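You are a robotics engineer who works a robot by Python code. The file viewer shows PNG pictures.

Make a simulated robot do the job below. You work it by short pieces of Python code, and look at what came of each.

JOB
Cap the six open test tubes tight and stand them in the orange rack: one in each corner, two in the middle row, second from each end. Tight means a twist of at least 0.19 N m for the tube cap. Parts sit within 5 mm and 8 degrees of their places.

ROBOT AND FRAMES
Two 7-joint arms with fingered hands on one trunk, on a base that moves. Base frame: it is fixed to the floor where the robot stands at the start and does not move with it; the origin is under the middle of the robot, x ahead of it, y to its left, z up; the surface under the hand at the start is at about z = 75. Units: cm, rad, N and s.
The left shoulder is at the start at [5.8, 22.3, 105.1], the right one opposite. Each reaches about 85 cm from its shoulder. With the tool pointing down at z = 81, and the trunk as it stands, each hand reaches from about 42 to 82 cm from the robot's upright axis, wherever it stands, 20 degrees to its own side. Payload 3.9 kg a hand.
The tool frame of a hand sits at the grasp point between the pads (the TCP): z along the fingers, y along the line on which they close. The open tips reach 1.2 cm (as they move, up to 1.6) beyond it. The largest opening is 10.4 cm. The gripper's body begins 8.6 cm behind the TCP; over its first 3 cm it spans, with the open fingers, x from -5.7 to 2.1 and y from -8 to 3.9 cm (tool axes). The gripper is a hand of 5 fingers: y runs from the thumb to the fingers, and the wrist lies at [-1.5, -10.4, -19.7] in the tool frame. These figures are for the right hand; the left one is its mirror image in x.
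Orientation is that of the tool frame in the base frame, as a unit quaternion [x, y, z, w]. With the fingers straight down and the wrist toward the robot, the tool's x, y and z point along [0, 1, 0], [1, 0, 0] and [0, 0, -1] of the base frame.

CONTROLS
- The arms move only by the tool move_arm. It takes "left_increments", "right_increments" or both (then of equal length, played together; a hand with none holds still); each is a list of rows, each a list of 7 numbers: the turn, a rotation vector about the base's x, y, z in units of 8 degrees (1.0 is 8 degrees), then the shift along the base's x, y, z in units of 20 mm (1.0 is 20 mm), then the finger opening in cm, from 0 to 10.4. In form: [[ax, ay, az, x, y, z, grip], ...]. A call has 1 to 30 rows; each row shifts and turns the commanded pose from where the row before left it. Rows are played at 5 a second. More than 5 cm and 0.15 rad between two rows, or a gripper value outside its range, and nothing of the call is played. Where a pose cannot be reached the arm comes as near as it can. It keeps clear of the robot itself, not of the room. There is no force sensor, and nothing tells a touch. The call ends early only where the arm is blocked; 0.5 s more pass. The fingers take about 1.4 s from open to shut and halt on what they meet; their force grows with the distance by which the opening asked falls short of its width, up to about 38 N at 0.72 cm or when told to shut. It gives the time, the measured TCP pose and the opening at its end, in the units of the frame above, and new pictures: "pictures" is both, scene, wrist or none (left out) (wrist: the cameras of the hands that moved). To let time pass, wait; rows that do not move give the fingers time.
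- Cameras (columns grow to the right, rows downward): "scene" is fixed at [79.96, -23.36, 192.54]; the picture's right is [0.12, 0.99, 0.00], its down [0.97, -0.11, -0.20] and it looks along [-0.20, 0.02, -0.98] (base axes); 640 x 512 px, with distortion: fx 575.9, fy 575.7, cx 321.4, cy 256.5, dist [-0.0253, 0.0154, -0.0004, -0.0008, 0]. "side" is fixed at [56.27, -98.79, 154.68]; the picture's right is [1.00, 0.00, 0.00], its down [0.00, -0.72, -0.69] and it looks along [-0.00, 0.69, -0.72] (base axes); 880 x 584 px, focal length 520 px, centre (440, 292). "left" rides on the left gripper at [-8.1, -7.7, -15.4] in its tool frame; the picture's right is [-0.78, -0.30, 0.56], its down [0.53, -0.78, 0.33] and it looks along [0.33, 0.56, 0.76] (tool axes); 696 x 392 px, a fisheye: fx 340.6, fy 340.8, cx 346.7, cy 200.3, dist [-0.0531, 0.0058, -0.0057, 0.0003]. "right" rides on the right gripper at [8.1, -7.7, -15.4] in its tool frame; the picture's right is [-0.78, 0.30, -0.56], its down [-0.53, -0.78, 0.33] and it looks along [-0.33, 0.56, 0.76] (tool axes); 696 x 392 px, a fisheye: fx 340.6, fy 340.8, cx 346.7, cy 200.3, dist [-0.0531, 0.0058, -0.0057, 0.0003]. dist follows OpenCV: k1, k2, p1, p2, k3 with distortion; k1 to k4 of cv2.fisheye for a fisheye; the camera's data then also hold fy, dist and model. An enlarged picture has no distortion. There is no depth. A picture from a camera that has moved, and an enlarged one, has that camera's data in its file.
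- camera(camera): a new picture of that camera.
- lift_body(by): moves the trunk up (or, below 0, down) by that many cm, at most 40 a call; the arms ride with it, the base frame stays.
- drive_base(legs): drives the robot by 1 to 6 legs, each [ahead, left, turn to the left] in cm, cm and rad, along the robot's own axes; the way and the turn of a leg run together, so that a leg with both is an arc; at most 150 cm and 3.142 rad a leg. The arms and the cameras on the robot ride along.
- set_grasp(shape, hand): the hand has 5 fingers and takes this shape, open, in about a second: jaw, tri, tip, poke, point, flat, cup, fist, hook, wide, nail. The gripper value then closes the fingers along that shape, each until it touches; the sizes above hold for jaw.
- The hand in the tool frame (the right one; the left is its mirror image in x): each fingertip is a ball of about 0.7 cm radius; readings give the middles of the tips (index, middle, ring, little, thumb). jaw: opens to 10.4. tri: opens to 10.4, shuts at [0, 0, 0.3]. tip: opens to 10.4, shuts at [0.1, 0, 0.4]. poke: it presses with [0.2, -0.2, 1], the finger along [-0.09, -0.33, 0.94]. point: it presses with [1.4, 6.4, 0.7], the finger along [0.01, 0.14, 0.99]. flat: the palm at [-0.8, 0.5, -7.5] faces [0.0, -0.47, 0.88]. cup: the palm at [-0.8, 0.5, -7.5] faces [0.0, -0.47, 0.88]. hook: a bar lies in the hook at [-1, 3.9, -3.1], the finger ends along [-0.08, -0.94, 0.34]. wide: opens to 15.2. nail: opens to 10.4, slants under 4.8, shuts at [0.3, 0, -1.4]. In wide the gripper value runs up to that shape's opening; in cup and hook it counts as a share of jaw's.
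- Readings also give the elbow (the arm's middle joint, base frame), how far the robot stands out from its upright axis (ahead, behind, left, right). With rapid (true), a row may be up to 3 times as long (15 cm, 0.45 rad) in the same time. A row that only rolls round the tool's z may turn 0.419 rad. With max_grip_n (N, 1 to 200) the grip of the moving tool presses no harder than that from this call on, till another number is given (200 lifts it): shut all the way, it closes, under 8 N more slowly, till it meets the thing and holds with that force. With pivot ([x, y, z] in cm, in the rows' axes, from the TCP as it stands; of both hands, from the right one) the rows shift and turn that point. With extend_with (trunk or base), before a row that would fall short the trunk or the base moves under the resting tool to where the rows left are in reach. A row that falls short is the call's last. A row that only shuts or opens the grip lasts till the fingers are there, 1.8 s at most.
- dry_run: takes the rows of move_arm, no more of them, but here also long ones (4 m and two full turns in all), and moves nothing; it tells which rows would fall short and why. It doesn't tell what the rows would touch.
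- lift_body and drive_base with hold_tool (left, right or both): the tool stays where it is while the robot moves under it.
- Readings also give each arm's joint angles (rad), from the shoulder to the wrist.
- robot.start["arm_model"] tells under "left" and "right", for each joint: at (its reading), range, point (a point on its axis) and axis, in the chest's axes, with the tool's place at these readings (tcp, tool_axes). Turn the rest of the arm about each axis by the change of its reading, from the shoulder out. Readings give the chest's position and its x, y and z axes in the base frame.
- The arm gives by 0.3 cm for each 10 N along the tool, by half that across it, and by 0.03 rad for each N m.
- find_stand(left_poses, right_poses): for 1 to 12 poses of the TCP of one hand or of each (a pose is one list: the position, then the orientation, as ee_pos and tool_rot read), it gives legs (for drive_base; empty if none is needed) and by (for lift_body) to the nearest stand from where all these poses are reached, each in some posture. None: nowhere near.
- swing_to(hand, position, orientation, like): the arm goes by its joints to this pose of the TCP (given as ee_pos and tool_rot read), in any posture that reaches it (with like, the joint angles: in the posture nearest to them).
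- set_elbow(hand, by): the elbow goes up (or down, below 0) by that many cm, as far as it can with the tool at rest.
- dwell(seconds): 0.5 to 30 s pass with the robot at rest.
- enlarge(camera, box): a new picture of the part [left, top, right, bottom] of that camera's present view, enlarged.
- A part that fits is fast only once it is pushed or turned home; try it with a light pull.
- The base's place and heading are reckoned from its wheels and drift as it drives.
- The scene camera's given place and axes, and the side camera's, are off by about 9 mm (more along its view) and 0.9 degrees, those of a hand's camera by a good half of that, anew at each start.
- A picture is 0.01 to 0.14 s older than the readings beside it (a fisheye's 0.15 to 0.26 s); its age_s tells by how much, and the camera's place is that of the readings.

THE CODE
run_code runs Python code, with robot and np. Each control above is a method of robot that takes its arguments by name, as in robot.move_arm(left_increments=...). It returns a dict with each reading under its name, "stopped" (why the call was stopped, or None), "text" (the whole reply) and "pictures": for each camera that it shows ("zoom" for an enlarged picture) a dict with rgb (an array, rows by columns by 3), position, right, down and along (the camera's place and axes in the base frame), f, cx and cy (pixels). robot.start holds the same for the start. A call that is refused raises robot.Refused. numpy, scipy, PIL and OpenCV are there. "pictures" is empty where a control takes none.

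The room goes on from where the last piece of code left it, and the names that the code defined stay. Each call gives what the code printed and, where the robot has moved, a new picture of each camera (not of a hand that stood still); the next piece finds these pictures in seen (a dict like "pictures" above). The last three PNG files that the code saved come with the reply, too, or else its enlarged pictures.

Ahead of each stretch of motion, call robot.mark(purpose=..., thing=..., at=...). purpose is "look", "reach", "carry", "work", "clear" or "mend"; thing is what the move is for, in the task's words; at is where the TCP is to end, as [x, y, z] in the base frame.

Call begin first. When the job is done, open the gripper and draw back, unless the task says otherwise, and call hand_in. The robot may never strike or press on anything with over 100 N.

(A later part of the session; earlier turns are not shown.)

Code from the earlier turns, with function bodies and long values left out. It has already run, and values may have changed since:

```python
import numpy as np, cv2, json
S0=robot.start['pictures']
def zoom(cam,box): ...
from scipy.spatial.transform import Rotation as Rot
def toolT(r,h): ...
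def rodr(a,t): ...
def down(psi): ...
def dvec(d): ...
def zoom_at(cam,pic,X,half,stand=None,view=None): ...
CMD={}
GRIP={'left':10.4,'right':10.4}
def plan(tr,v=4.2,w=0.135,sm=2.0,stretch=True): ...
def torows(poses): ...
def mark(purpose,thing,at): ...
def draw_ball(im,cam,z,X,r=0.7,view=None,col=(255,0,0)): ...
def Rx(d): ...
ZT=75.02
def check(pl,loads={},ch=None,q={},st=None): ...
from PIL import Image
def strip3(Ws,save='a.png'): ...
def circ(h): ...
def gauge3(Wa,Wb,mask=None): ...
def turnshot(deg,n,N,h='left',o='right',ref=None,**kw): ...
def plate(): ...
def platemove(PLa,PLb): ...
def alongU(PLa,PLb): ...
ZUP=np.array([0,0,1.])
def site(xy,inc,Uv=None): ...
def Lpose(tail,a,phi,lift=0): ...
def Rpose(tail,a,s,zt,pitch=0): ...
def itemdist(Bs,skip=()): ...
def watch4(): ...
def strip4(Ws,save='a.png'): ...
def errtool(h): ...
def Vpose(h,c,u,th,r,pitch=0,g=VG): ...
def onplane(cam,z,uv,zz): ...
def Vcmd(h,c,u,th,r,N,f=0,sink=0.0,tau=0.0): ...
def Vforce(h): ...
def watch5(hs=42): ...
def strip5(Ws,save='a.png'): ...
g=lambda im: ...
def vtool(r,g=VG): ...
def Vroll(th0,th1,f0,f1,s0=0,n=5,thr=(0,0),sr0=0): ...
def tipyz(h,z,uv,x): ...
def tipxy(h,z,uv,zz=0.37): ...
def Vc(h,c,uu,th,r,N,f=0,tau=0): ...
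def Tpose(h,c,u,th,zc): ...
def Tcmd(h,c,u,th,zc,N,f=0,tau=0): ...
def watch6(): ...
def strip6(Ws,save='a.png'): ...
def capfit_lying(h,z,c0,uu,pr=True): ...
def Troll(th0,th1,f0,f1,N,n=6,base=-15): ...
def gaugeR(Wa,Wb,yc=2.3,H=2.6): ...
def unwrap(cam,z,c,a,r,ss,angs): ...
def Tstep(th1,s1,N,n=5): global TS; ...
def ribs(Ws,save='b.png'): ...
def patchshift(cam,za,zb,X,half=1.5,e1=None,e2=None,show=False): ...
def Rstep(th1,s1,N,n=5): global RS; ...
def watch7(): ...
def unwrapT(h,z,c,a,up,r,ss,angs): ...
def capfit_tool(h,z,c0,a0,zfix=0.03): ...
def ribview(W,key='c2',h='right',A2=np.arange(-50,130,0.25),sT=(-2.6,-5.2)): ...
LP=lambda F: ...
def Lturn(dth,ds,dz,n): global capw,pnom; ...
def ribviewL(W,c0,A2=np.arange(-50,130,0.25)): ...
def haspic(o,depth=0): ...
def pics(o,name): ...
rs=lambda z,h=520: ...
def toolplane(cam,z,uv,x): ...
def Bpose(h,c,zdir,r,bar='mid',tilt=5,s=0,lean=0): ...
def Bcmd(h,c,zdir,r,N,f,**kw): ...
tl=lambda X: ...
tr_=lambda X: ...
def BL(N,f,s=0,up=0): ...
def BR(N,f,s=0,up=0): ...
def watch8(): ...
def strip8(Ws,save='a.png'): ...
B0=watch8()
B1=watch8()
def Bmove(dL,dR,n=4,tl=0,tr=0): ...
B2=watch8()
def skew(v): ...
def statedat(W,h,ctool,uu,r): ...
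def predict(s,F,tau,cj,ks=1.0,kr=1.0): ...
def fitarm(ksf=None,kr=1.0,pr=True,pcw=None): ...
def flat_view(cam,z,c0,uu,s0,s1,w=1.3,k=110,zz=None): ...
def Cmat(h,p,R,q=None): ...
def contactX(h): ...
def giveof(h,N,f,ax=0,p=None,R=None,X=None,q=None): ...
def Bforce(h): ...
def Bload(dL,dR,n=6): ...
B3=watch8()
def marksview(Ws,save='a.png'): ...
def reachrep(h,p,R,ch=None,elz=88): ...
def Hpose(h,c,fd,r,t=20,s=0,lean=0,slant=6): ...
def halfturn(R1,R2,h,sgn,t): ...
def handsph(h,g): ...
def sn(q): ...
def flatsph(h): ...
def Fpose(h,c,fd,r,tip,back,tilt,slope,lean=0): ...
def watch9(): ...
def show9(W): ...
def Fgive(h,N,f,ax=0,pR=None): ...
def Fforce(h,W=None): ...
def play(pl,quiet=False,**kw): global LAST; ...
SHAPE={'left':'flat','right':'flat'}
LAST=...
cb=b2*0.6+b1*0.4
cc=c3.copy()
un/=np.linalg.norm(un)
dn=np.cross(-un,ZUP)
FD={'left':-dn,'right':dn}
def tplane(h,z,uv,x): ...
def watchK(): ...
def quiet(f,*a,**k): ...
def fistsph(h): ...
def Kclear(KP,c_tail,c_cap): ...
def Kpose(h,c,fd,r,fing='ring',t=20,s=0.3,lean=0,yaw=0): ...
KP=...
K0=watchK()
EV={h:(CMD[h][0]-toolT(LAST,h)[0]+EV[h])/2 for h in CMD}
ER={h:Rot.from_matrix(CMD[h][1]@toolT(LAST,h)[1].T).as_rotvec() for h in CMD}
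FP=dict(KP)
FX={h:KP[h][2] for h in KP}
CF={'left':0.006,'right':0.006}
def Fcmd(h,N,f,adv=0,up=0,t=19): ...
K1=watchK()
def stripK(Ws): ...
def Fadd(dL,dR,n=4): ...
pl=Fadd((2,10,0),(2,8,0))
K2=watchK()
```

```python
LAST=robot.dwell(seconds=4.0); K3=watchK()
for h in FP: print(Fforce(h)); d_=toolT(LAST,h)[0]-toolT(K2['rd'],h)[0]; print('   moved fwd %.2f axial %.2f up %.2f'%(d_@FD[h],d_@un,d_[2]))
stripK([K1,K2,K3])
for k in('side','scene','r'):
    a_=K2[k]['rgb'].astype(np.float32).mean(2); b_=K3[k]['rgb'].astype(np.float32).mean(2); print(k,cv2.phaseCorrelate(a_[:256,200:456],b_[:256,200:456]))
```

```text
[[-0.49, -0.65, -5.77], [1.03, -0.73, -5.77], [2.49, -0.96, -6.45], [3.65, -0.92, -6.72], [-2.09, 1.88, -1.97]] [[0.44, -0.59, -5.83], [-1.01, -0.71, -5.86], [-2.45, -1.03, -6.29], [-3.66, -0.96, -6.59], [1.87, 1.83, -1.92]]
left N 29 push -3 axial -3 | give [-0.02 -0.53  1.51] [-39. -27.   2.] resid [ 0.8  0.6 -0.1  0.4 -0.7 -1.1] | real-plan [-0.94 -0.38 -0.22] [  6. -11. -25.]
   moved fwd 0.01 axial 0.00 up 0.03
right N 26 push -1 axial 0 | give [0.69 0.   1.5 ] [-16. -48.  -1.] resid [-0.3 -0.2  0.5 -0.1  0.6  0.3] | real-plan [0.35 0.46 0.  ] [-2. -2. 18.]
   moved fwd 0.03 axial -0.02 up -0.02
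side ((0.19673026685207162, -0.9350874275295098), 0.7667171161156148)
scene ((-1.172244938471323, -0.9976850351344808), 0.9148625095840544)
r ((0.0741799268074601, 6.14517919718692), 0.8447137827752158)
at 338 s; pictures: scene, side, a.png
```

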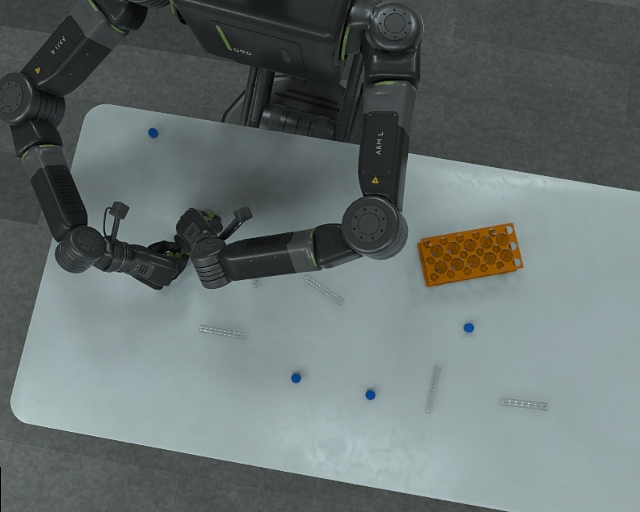

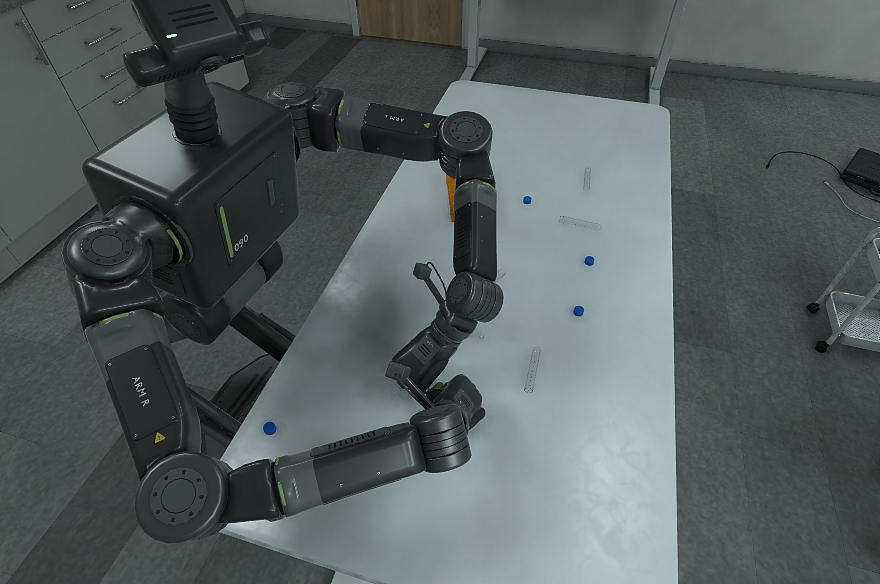

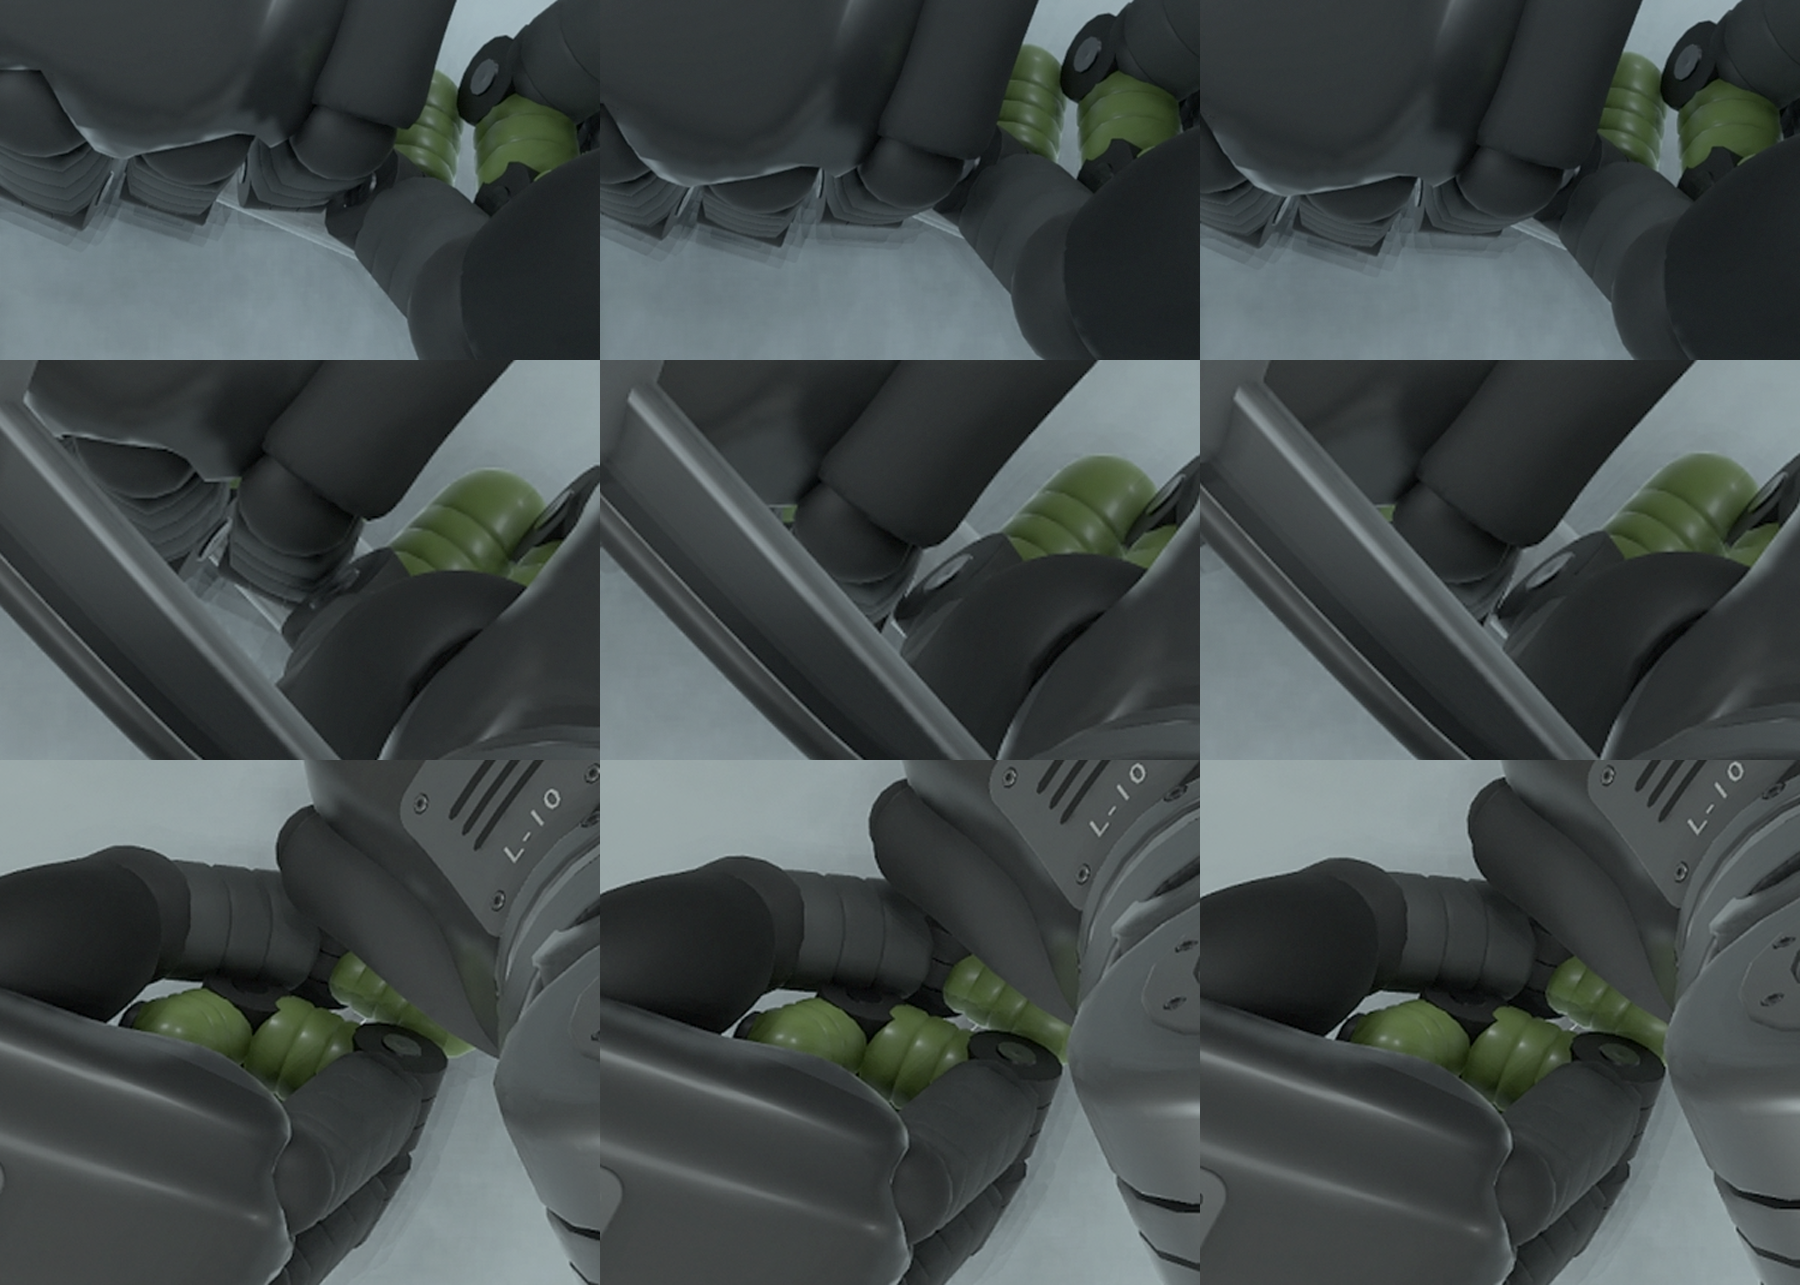

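```python
u0=dvec(-32.5); d0=np.cross(-u0,ZUP); cb0=np.array([50.74,-47.87,ZT+0.775]); cc0=np.array([58.16,-52.6,ZT+0.98])
for h,X0 in(('right',cb0+u0*0.5+ZUP*0.775),('left',cc0+ZUP*0.98)):
    p0,R0=toolT(B0['rd'],h); q=R0.T@(X0-p0)
    for n in('B0','B1','B2','B3'):
        W=globals()[n]; p,R=toolT(W['rd'],h); pc,Rc=W['cmd'][h]; Xr=p+R@q-X0; Xc=pc+Rc@q-X0
        print(h,n,'real d %.2f u %.2f z %.2f | cmd d %.2f u %.2f z %.2f | tilt %.1f'%(Xr@d0,Xr@u0,Xr[2],Xc@d0,Xc@u0,Xc[2],np.degrees(np.arcsin(-R[2,2]))),q.round(2))
rows=[]
for W in(B0,B1,B2,B3):
    rows.append(np.hstack([flat_view(cam,W[k_],cb0,u0,0.8,5.5,w=1.5) for cam,k_ in(('right','r'),('scene','scene'),('side','side'))]))
im=np.repeat(np.vstack(rows)[...,None],3,2); hh=rows[0].shape[0]
for i in range(4):
    for y in(-0.775,0.775): im[int(i*hh+hh/2-y*110),::6]=(255,0,0)
Image.fromarray(im).save('a.png')
```

```text
right B0 real d 0.00 u 0.00 z 0.00 | cmd d 0.23 u -0.16 z -1.12 | tilt 7.3 [ 0.76  3.3  -5.95]
right B1 real d -0.39 u -0.10 z 0.03 | cmd d -0.67 u -0.16 z -0.92 | tilt 6.2 [ 0.76  3.3  -5.95]
right B2 real d -0.96 u -0.02 z 0.05 | cmd d -1.44 u -0.16 z -1.17 | tilt 14.2 [ 0.76  3.3  -5.95]
right B3 real d -1.21 u 0.02 z -0.10 | cmd d -2.06 u -0.33 z -2.17 | tilt 12.2 [ 0.76  3.3  -5.95]
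left B0 real d 0.00 u 0.00 z 0.00 | cmd d -0.26 u 0.32 z -0.58 | tilt 9.5 [ 0.95  3.47 -5.64]
left B1 real d 0.35 u -0.11 z 0.03 | cmd d 0.59 u 0.32 z -0.73 | tilt 9.1 [ 0.95  3.47 -5.64]
left B2 real d 1.00 u -0.05 z 0.05 | cmd d 1.29 u 0.32 z -1.11 | tilt 11.9 [ 0.95  3.47 -5.64]
left B3 real d 1.68 u 0.08 z -0.05 | cmd d 2.14 u 0.27 z -1.84 | tilt 11.8 [ 0.95  3.47 -5.64]
at 338 s; pictures: a.png
```

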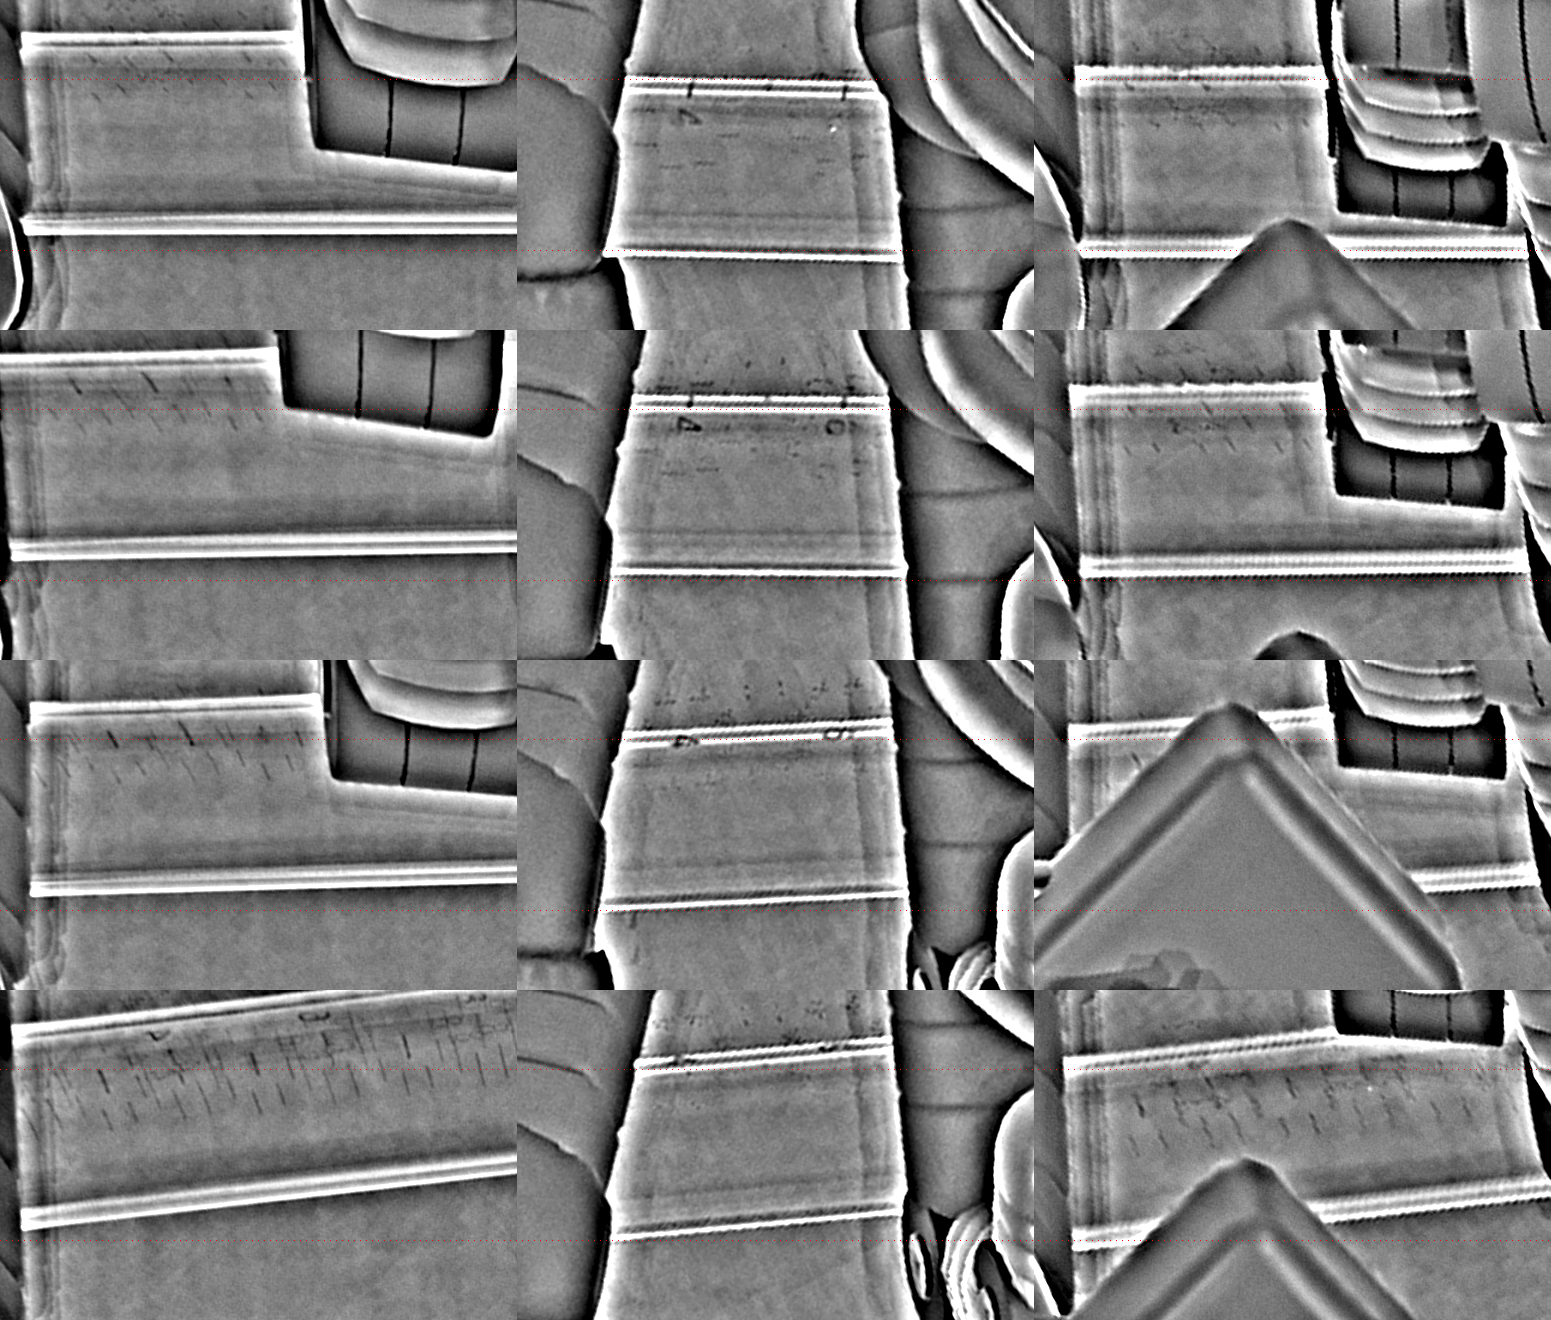

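```python
cb=cb+dn*0.25; cc=cc+dn*0.27
pa,Ra=toolT(LAST,'left'); psi=np.degrees(np.arctan2(FD['left'][1],FD['left'][0])); RL=down(psi)
pT=cb+un*0.8+ZUP*(1.39+0.35)-FD['left']*5.4
pl=plan({'left':[(pa+EV['left']+ZUP*0.1,Ra,0,4),(pa+ZUP*2.0-un*0.5,Ra,0,2),(pT+ZUP*3.0-un*1.0,RL,0)]},sm=1.5); Bs=check(pl); itemdist(Bs)
mark('work','test tube',pT); play(pl); KR=toolT(LAST,'right'); d_=KR[0]-toolT(K3['rd'],'right')[0]; print('right moved fwd %.2f axial %.2f up %.2f'%(d_@dn,d_@un,d_[2])); print(Fforce('right'))
LAST=robot.set_grasp(shape='tri',hand='left'); GRIP['left']=10.4; SHAPE['left']='tri'
K4=watchK(); show9(K4)
for k in('side','scene'):
    a_=K3[k]['rgb'].astype(np.float32).mean(2); b_=K4[k]['rgb'].astype(np.float32).mean(2); sl=(slice(100,356),slice(560,816)) if k=='side' else (slice(256,512),slice(0,256)); print(k,cv2.phaseCorrelate(a_[sl],b_[sl]))
```

```text
left: arm-table 11.2 hand-table -1.1 rack 17.8(row 0) joint margin 0.58(j5) maxdq 0.08 ikerr 0.000 end q [ 1.79  0.39 -1.8   1.49  2.23 -1.04 -1.17] elbow [ 60.  -8. 106.]
left-right clearance [-0.3 -0.2 -0.1  0.1  0.2  0.5  1.1  1.6  2.9  2.9  3.4]
left to loose parts 6.9 (row 0)
right to loose parts 10.1 (row 0)
left t=340.7 pos [ 55.75 -42.91  79.98] err [-0.29  0.04 -0.55] rot err [-0. -0.  0.] grip 0.00
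right moved fwd 0.13 axial -0.00 up -0.07
right N 24 push -5 axial 2 | give [0.79 0.09 1.43] [-16. -47.   4.] resid [-0.3 -0.2  0.8 -0.   0.9  0.2] | real-plan [ 0.45  0.55 -0.07] [-3. -1. 23.]
[[-0.88, 5.12, 0.51], [0.87, 5.5, 0.55], [2.44, -0.9, -5.84], [3.63, -0.89, -6.31], [-0.33, -5.51, 0.34]] [[0.44, -0.59, -5.83], [-1.01, -0.71, -5.86], [-2.48, -0.97, -6.42], [-3.66, -0.96, -6.59], [1.87, 1.83, -1.92]]
side ((0.5474855407848338, -4.175173900210012), 0.2971484446898103)
scene ((-0.6116999203675846, 0.49971298995053814), 1.0300286044366658)
at 342 s; pictures: scene, left, side, a.png, b.png
```

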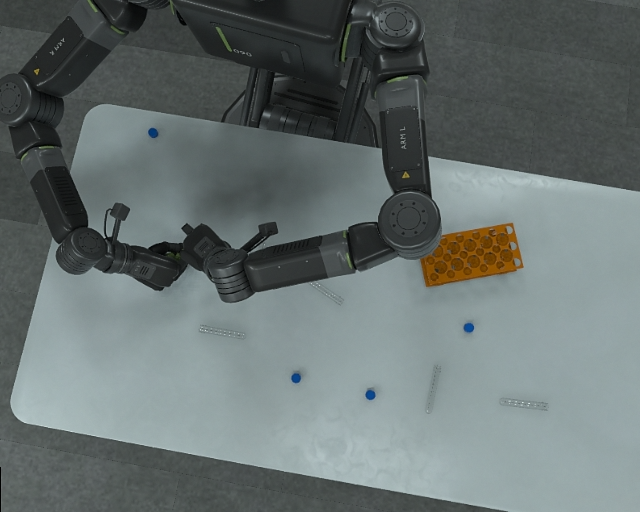

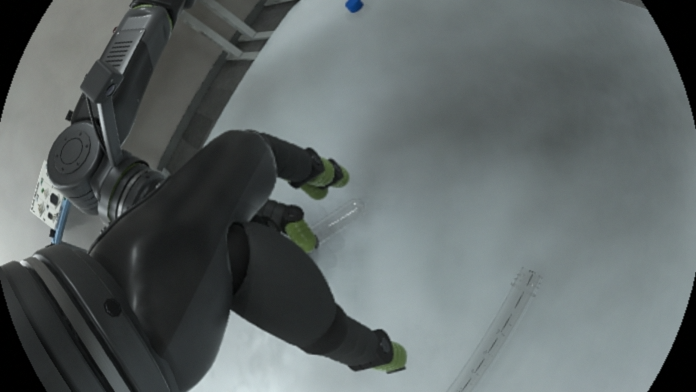

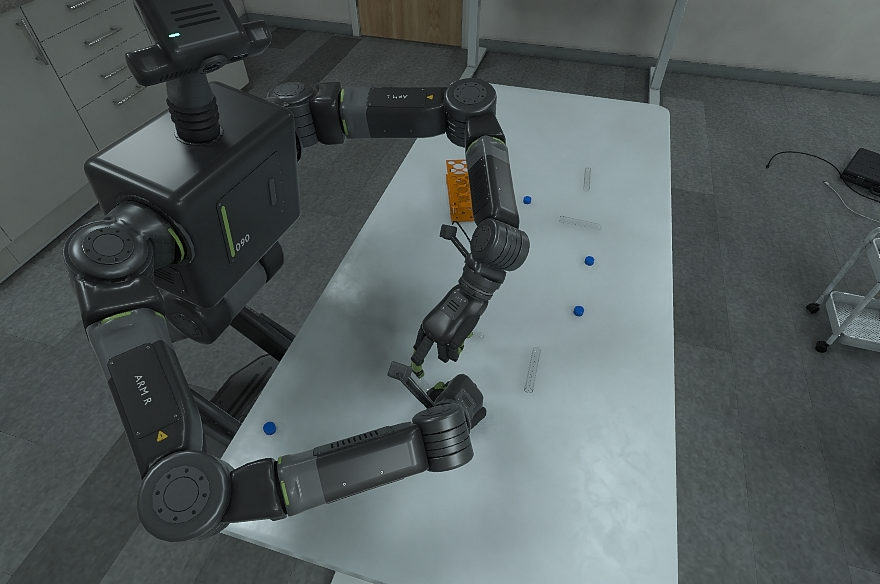

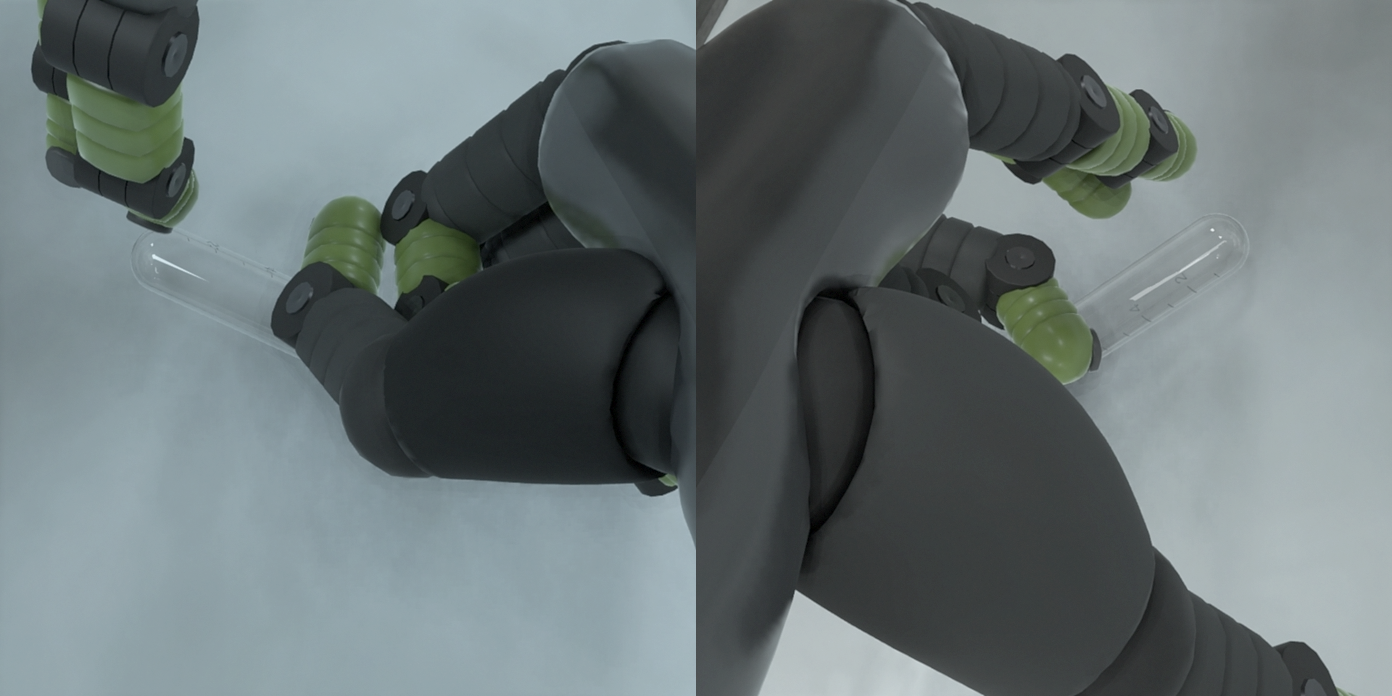

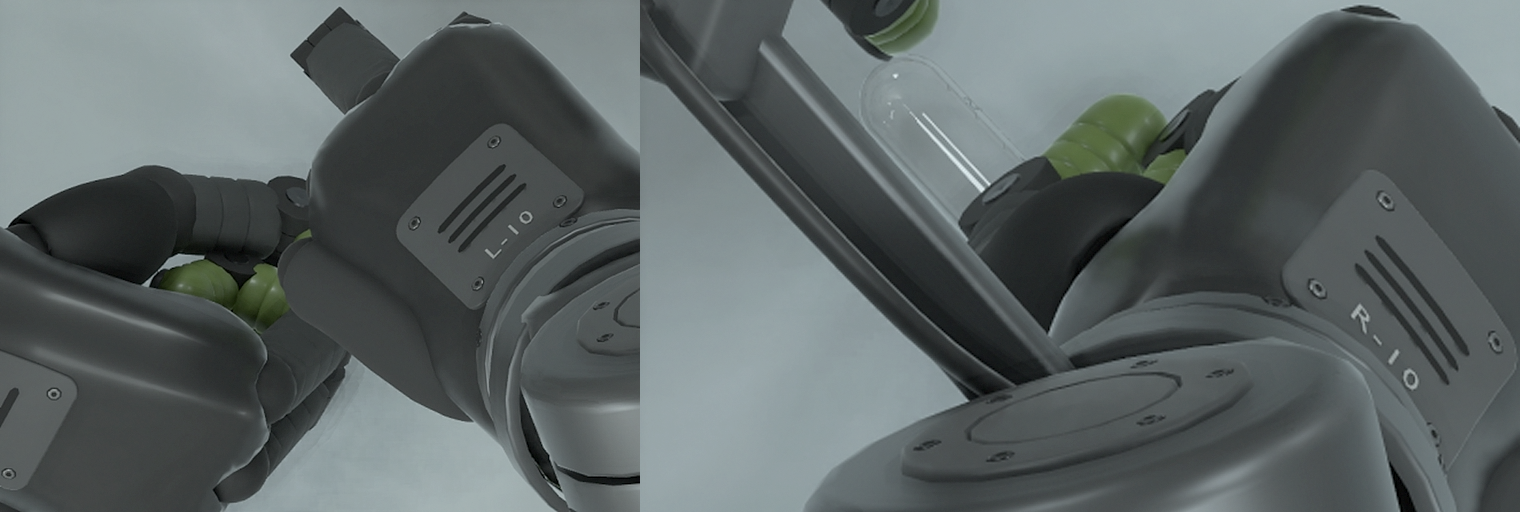

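```python
b1=onplane('right',K4['r'],(166,263),ZT+0.775); b2=onplane('side',K4['side'],(902-640,97+36),ZT+0.775); b3=onplane('left',K4['l'],(1215-696,247),ZT+0.775); print(b1,b2,b3,cb)
p_,R_=toolT(LAST,'left')
zl=zoom('left',[280,130,370,220]); zr=zoom_at('right',K4['R'],p_+R_@[0,5.3,-1.5],70); zs=zoom_at('side',S0['side'],p_+R_@[0,5,-2],24)
ims=[]
for cam,z in(('left',zl),('right',zr),('side',zs)):
    im=g(z['rgb']).copy()
    for t in LAST['left_fingertips'][:2]: draw_ball(im,cam,z,p_+R_@np.array(t),0.7)
    ims.append(im[56:640,50:650] if cam!='side' else im[:,140:740])
Image.fromarray(np.hstack(ims)).save('a.png')
```

```text
[ 52.11 -46.65  75.8 ] [ 51.98 -46.36  75.8 ] [ 52.18 -46.65  75.8 ] [ 52.06 -46.62  75.79]
at 342 s; pictures: a.png
```

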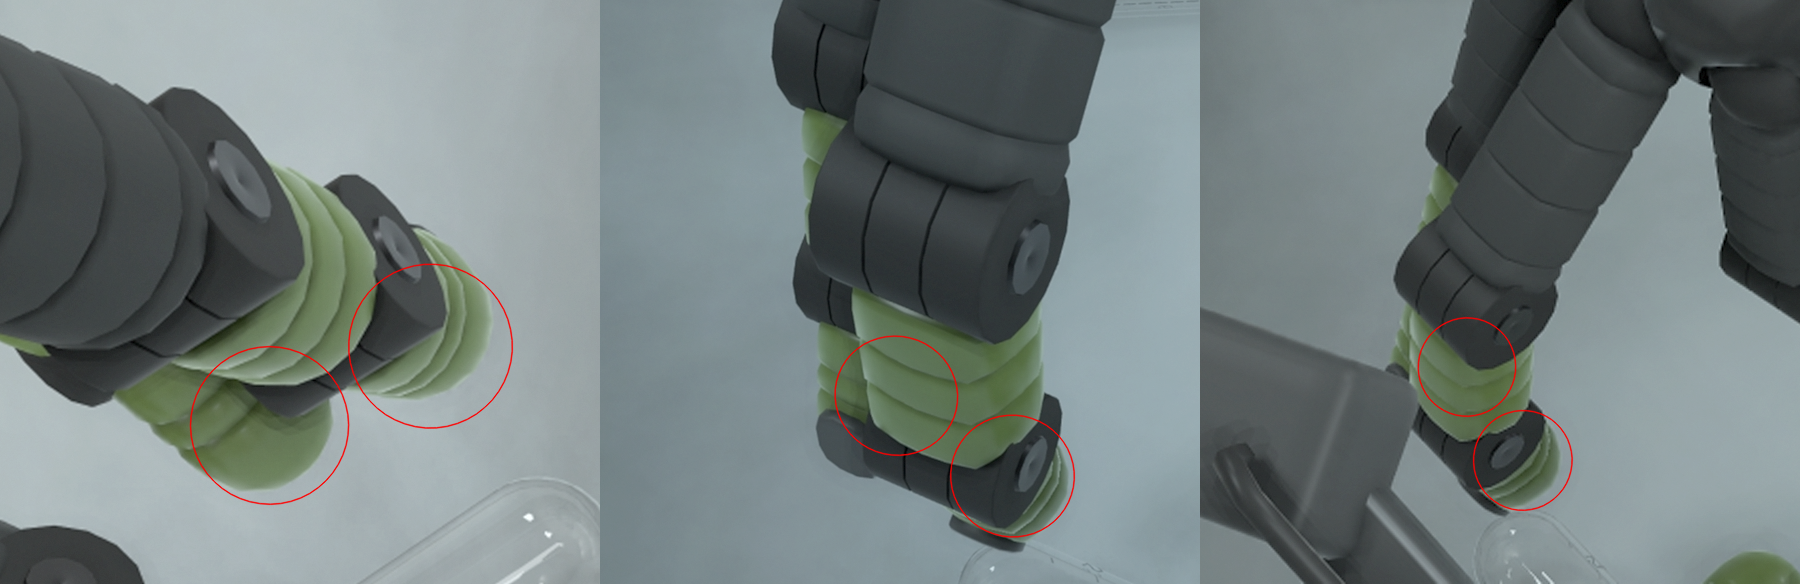

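```python
cb=np.array([52.15,-46.63,ZT+0.775]); un=(cc-cb)*[1,1,0]; un/=np.linalg.norm(un); dn=np.cross(-un,ZUP); FD={'left':-dn,'right':dn}; print(np.degrees(np.arctan2(un[1],un[0])))
def Ppose(h,c,fd,r,tip,t=20,tilt=3,lean=0):
    """open tri; the ball of fingertip 'tip' rests on the cylinder t degrees past its top"""
    psi=np.degrees(np.arctan2(fd[1],fd[0])); sg=1 if h=='right' else -1; R=rodr(fd,np.radians(lean*sg))@down(psi)@Rx(-tilt); n=ZUP*np.cos(np.radians(t))+fd*np.sin(np.radians(t))
    return c+n*(r+0.7)-R@np.array(tip),R,c+n*r
FP['left']=Ppose('left',cb+un*0.15,FD['left'],0.775,(-0.75,5.45,0.45),lean=-2)
p_,R_,_=FP['left']; print([(p_+R_@np.array(t)-[0,0,ZT]).round(2) for t in LAST['left_fingertips']])
EV['left']=np.array([0.2,-0.05,0.2])
pl=plan({'left':[(p_+EV['left']+ZUP*0.7,R_,10.4,3)]},sm=1.0); mark('work','test tube',p_); play(pl,max_grip_n=200)
def watchP():
    o={'rd':LAST,'cmd':dict(CMD),'R':robot.camera(camera='right')['pictures']['right'],'L':robot.camera(camera='left')['pictures']['left']}
    m=cb+un*1.2+ZUP*0.8; o['r']=zoom_at('right',o['R'],m,48); o['l']=zoom_at('left',o['L'],m,42); o['side']=zoom_at('side',S0['side'],m,18)
    print(LAST['left_fingertips'],LAST['right_fingertips']); return o
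def stripP(Ws):
    w=min(600,1800//len(Ws)); rs=lambda im:cv2.resize(g(im),(w,int(round(im.shape[0]*w/im.shape[1]))),interpolation=cv2.INTER_AREA)
    Image.fromarray(np.vstack([np.hstack([rs(W['r']['rgb'][60:620]) for W in Ws]),np.hstack([rs(W['l']['rgb'][60:620]) for W in Ws]),np.hstack([rs(W['side']['rgb'][:500,140:740]) for W in Ws])])).save('a.png')
Q0=watchP(); Image.fromarray(np.hstack([g(Q0['r']['rgb'][56:640,50:650]),g(Q0['l']['rgb'][56:640,50:650]),g(Q0['side']['rgb'][:,140:740])])).save('a.png')
p_,R_=toolT(LAST,'left')
for t in LAST['left_fingertips'][:2]: X=p_+R_@np.array(t)-cb; print('tip along %.2f ahead %.2f up %.2f'%(X@un,X@FD['left'],X[2]))
```

```text
-49.70649865636399
[array([ 52.03, -46.76,   2.08]), array([ 52.87, -48.34,   2.12]), array([ 58.88, -45.03,   8.22]), array([ 59.65, -45.92,   8.73]), array([ 60.5 , -40.32,   1.71])]
left t=343.9 pos [ 56.58 -43.97  77.87] err [-0.13  0.18 -0.4 ] rot err [-0.   -0.01 -0.  ] grip 10.33
[[-0.98, 5.85, 0.32], [0.93, 5.89, 0.43], [2.51, -0.69, -5.56], [3.61, -0.79, -6.16], [0.03, -5.94, 0.12]] [[0.44, -0.59, -5.83], [-1.01, -0.71, -5.86], [-2.54, -0.98, -6.29], [-3.66, -0.96, -6.59], [1.87, 1.83, -1.92]]
tip along -0.16 ahead 0.76 up 2.01
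tip along 1.75 ahead 0.81 up 1.99
at 344 s; pictures: scene, left, side, a.png
```

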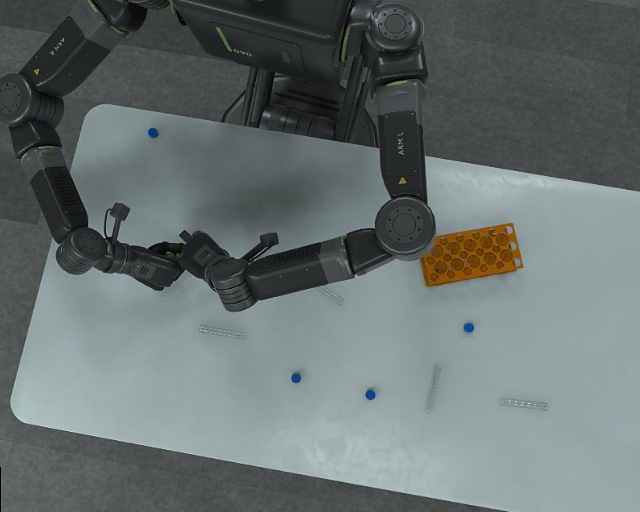

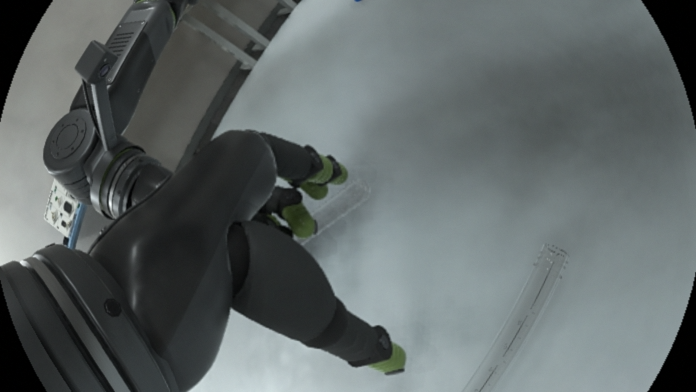

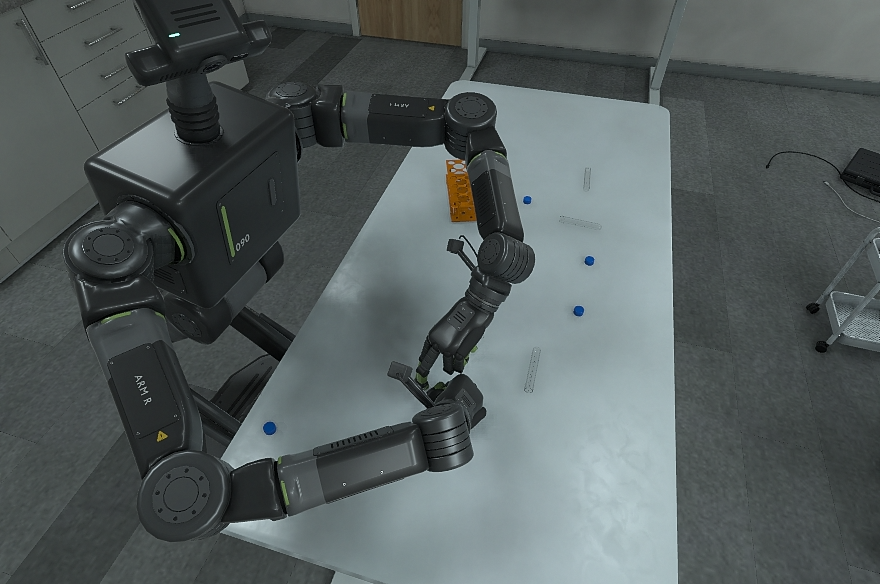

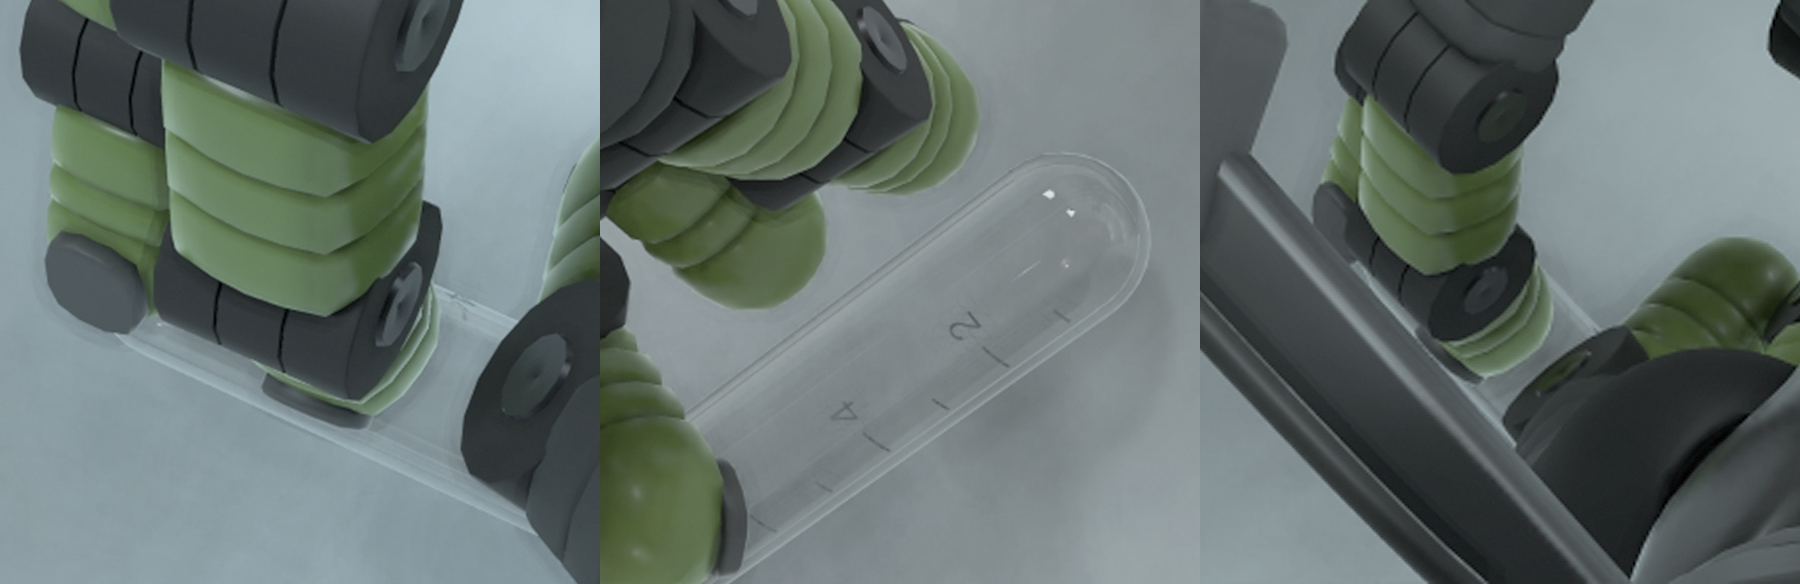

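```python
p_,R_=toolT(LAST,'left'); EV['left']=CMD['left'][0]-p_; ER['left']=Rot.from_matrix(CMD['left'][1]@R_.T).as_rotvec()
pp=p_-FD['left']*0.28+un*0.2-ZUP*0.6; FP['left']=(pp,CMD['left'][1],cb+un*1.0+ZUP*0.73+FD['left']*0.27); FX['left']=FP['left'][2]; CF['left']=0.002
def Lc(N,f): p,R,_=Fcmd('left',N,f); return p,R,10.4
pr0,Rr0=CMD['right']; gv=Fgive('right',3,7,pR=toolT(LAST,'right'))
pl=plan({'left':[(Lc(0,0)[0]+ZUP*0.25,Lc(0,0)[1],10.4,1),Lc(0,0)+(1,),Lc(18,6)+(5,)],'right':[(pr0,Rr0,0,3),(pr0-gv[:3],Rot.from_rotvec(-gv[3:]).as_matrix()@Rr0,0,4)]},sm=1.0)
def play(pl,quiet=False,tol=None,**kw):
    global LAST
    n=len(next(iter(pl.values())))-1; nc=int(np.ceil(n/30)); cuts=[int(round(x)) for x in np.linspace(0,n,nc+1)]
    for a,b in zip(cuts[:-1],cuts[1:]):
        r=robot.move_arm(**{h+'_increments':torows(ps[a:b+1]) for h,ps in pl.items()},**kw); LAST=r
        for h,ps in pl.items(): CMD[h]=ps[b][:2]; GRIP[h]=ps[b][2]
        bad=r['stopped'] is not None
        for h in pl:
            p,R=toolT(r,h); e=p-CMD[h][0]; er=Rot.from_matrix(R@CMD[h][1].T).as_rotvec(); fist=SHAPE[h] in('fist','flat') or tol
            if not quiet or bad: print('%s t=%.1f pos %s err %s rot err %s grip %.2f'%(h,r['time'],p,e,er,r[h+'_grip_width']))
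            if np.linalg.norm(e)>(4.0 if fist else 1.0) or np.linalg.norm(er)>(0.2 if fist else 0.06): bad=True
        if bad: print(r['text']); raise RuntimeError('move fell short or stopped')
    return r
mark('work','tube cap',pl['right'][-1][0]); play(pl,tol=True)
Q1=watchP(); stripP([Q0,Q1])
def rep(W0):
    for h in FP:
        print(Fforce(h)); p,R=toolT(LAST,h); p0,R0=toolT(W0['rd'],h); d_=p+R@R0.T@(FX[h]-p0)-FX[h]; print('   contact moved fwd %.2f axial %.2f up %.2f'%(d_@FD[h],d_@un,d_[2]))
    p_,R_=toolT(LAST,'left')
    for t in LAST['left_fingertips'][:2]: X=p_+R_@np.array(t)-cb; print('tip along %.2f ahead %.2f up %.2f'%(X@un,X@FD['left'],X[2]))
rep(Q0)
```

```text
left t=346.0 pos [ 56.5  -44.    76.24] err [-0.16  0.06 -0.33] rot err [-0.01 -0.    0.  ] grip 10.36
right t=346.0 pos [ 54.85 -50.32  75.23] err [ 1.11 -0.2   1.33] rot err [-0.02 -0.04 -0.  ] grip 9.63
[[-0.88, 5.91, 0.25], [0.85, 5.9, 0.39], [2.51, -0.69, -5.56], [3.61, -0.79, -6.16], [0.03, -5.94, 0.12]] [[0.62, -0.46, -5.71], [-1.01, -0.71, -5.86], [-2.48, -1.0, -6.41], [-3.66, -0.96, -6.59], [1.87, 1.83, -1.92]]
left N 1 push -2 axial 2 | give [-0.03 -0.13  0.08] [-4.  1.  4.] resid [ 0.1 -0.1  0.1  0.3 -0.  -0.1] | real-plan [-0.42 -0.06 -1.03] [ 20. -19.  -3.]
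   contact moved fwd 0.04 axial -0.04 up -1.77
right N 22 push -8 axial 8 | give [ 1.11 -0.02  1.42] [-20. -44.   0.] resid [-0.9 -0.7  1.3  0.6  1.2  1. ] | real-plan [ 0.89  0.71 -0.15] [-4.  6. 30.]
   contact moved fwd 0.47 axial 0.17 up -0.10
tip along -0.09 ahead 0.89 up 0.32
tip along 1.64 ahead 0.89 up 0.23
at 346 s; pictures: scene, right, left, side, a.png
```

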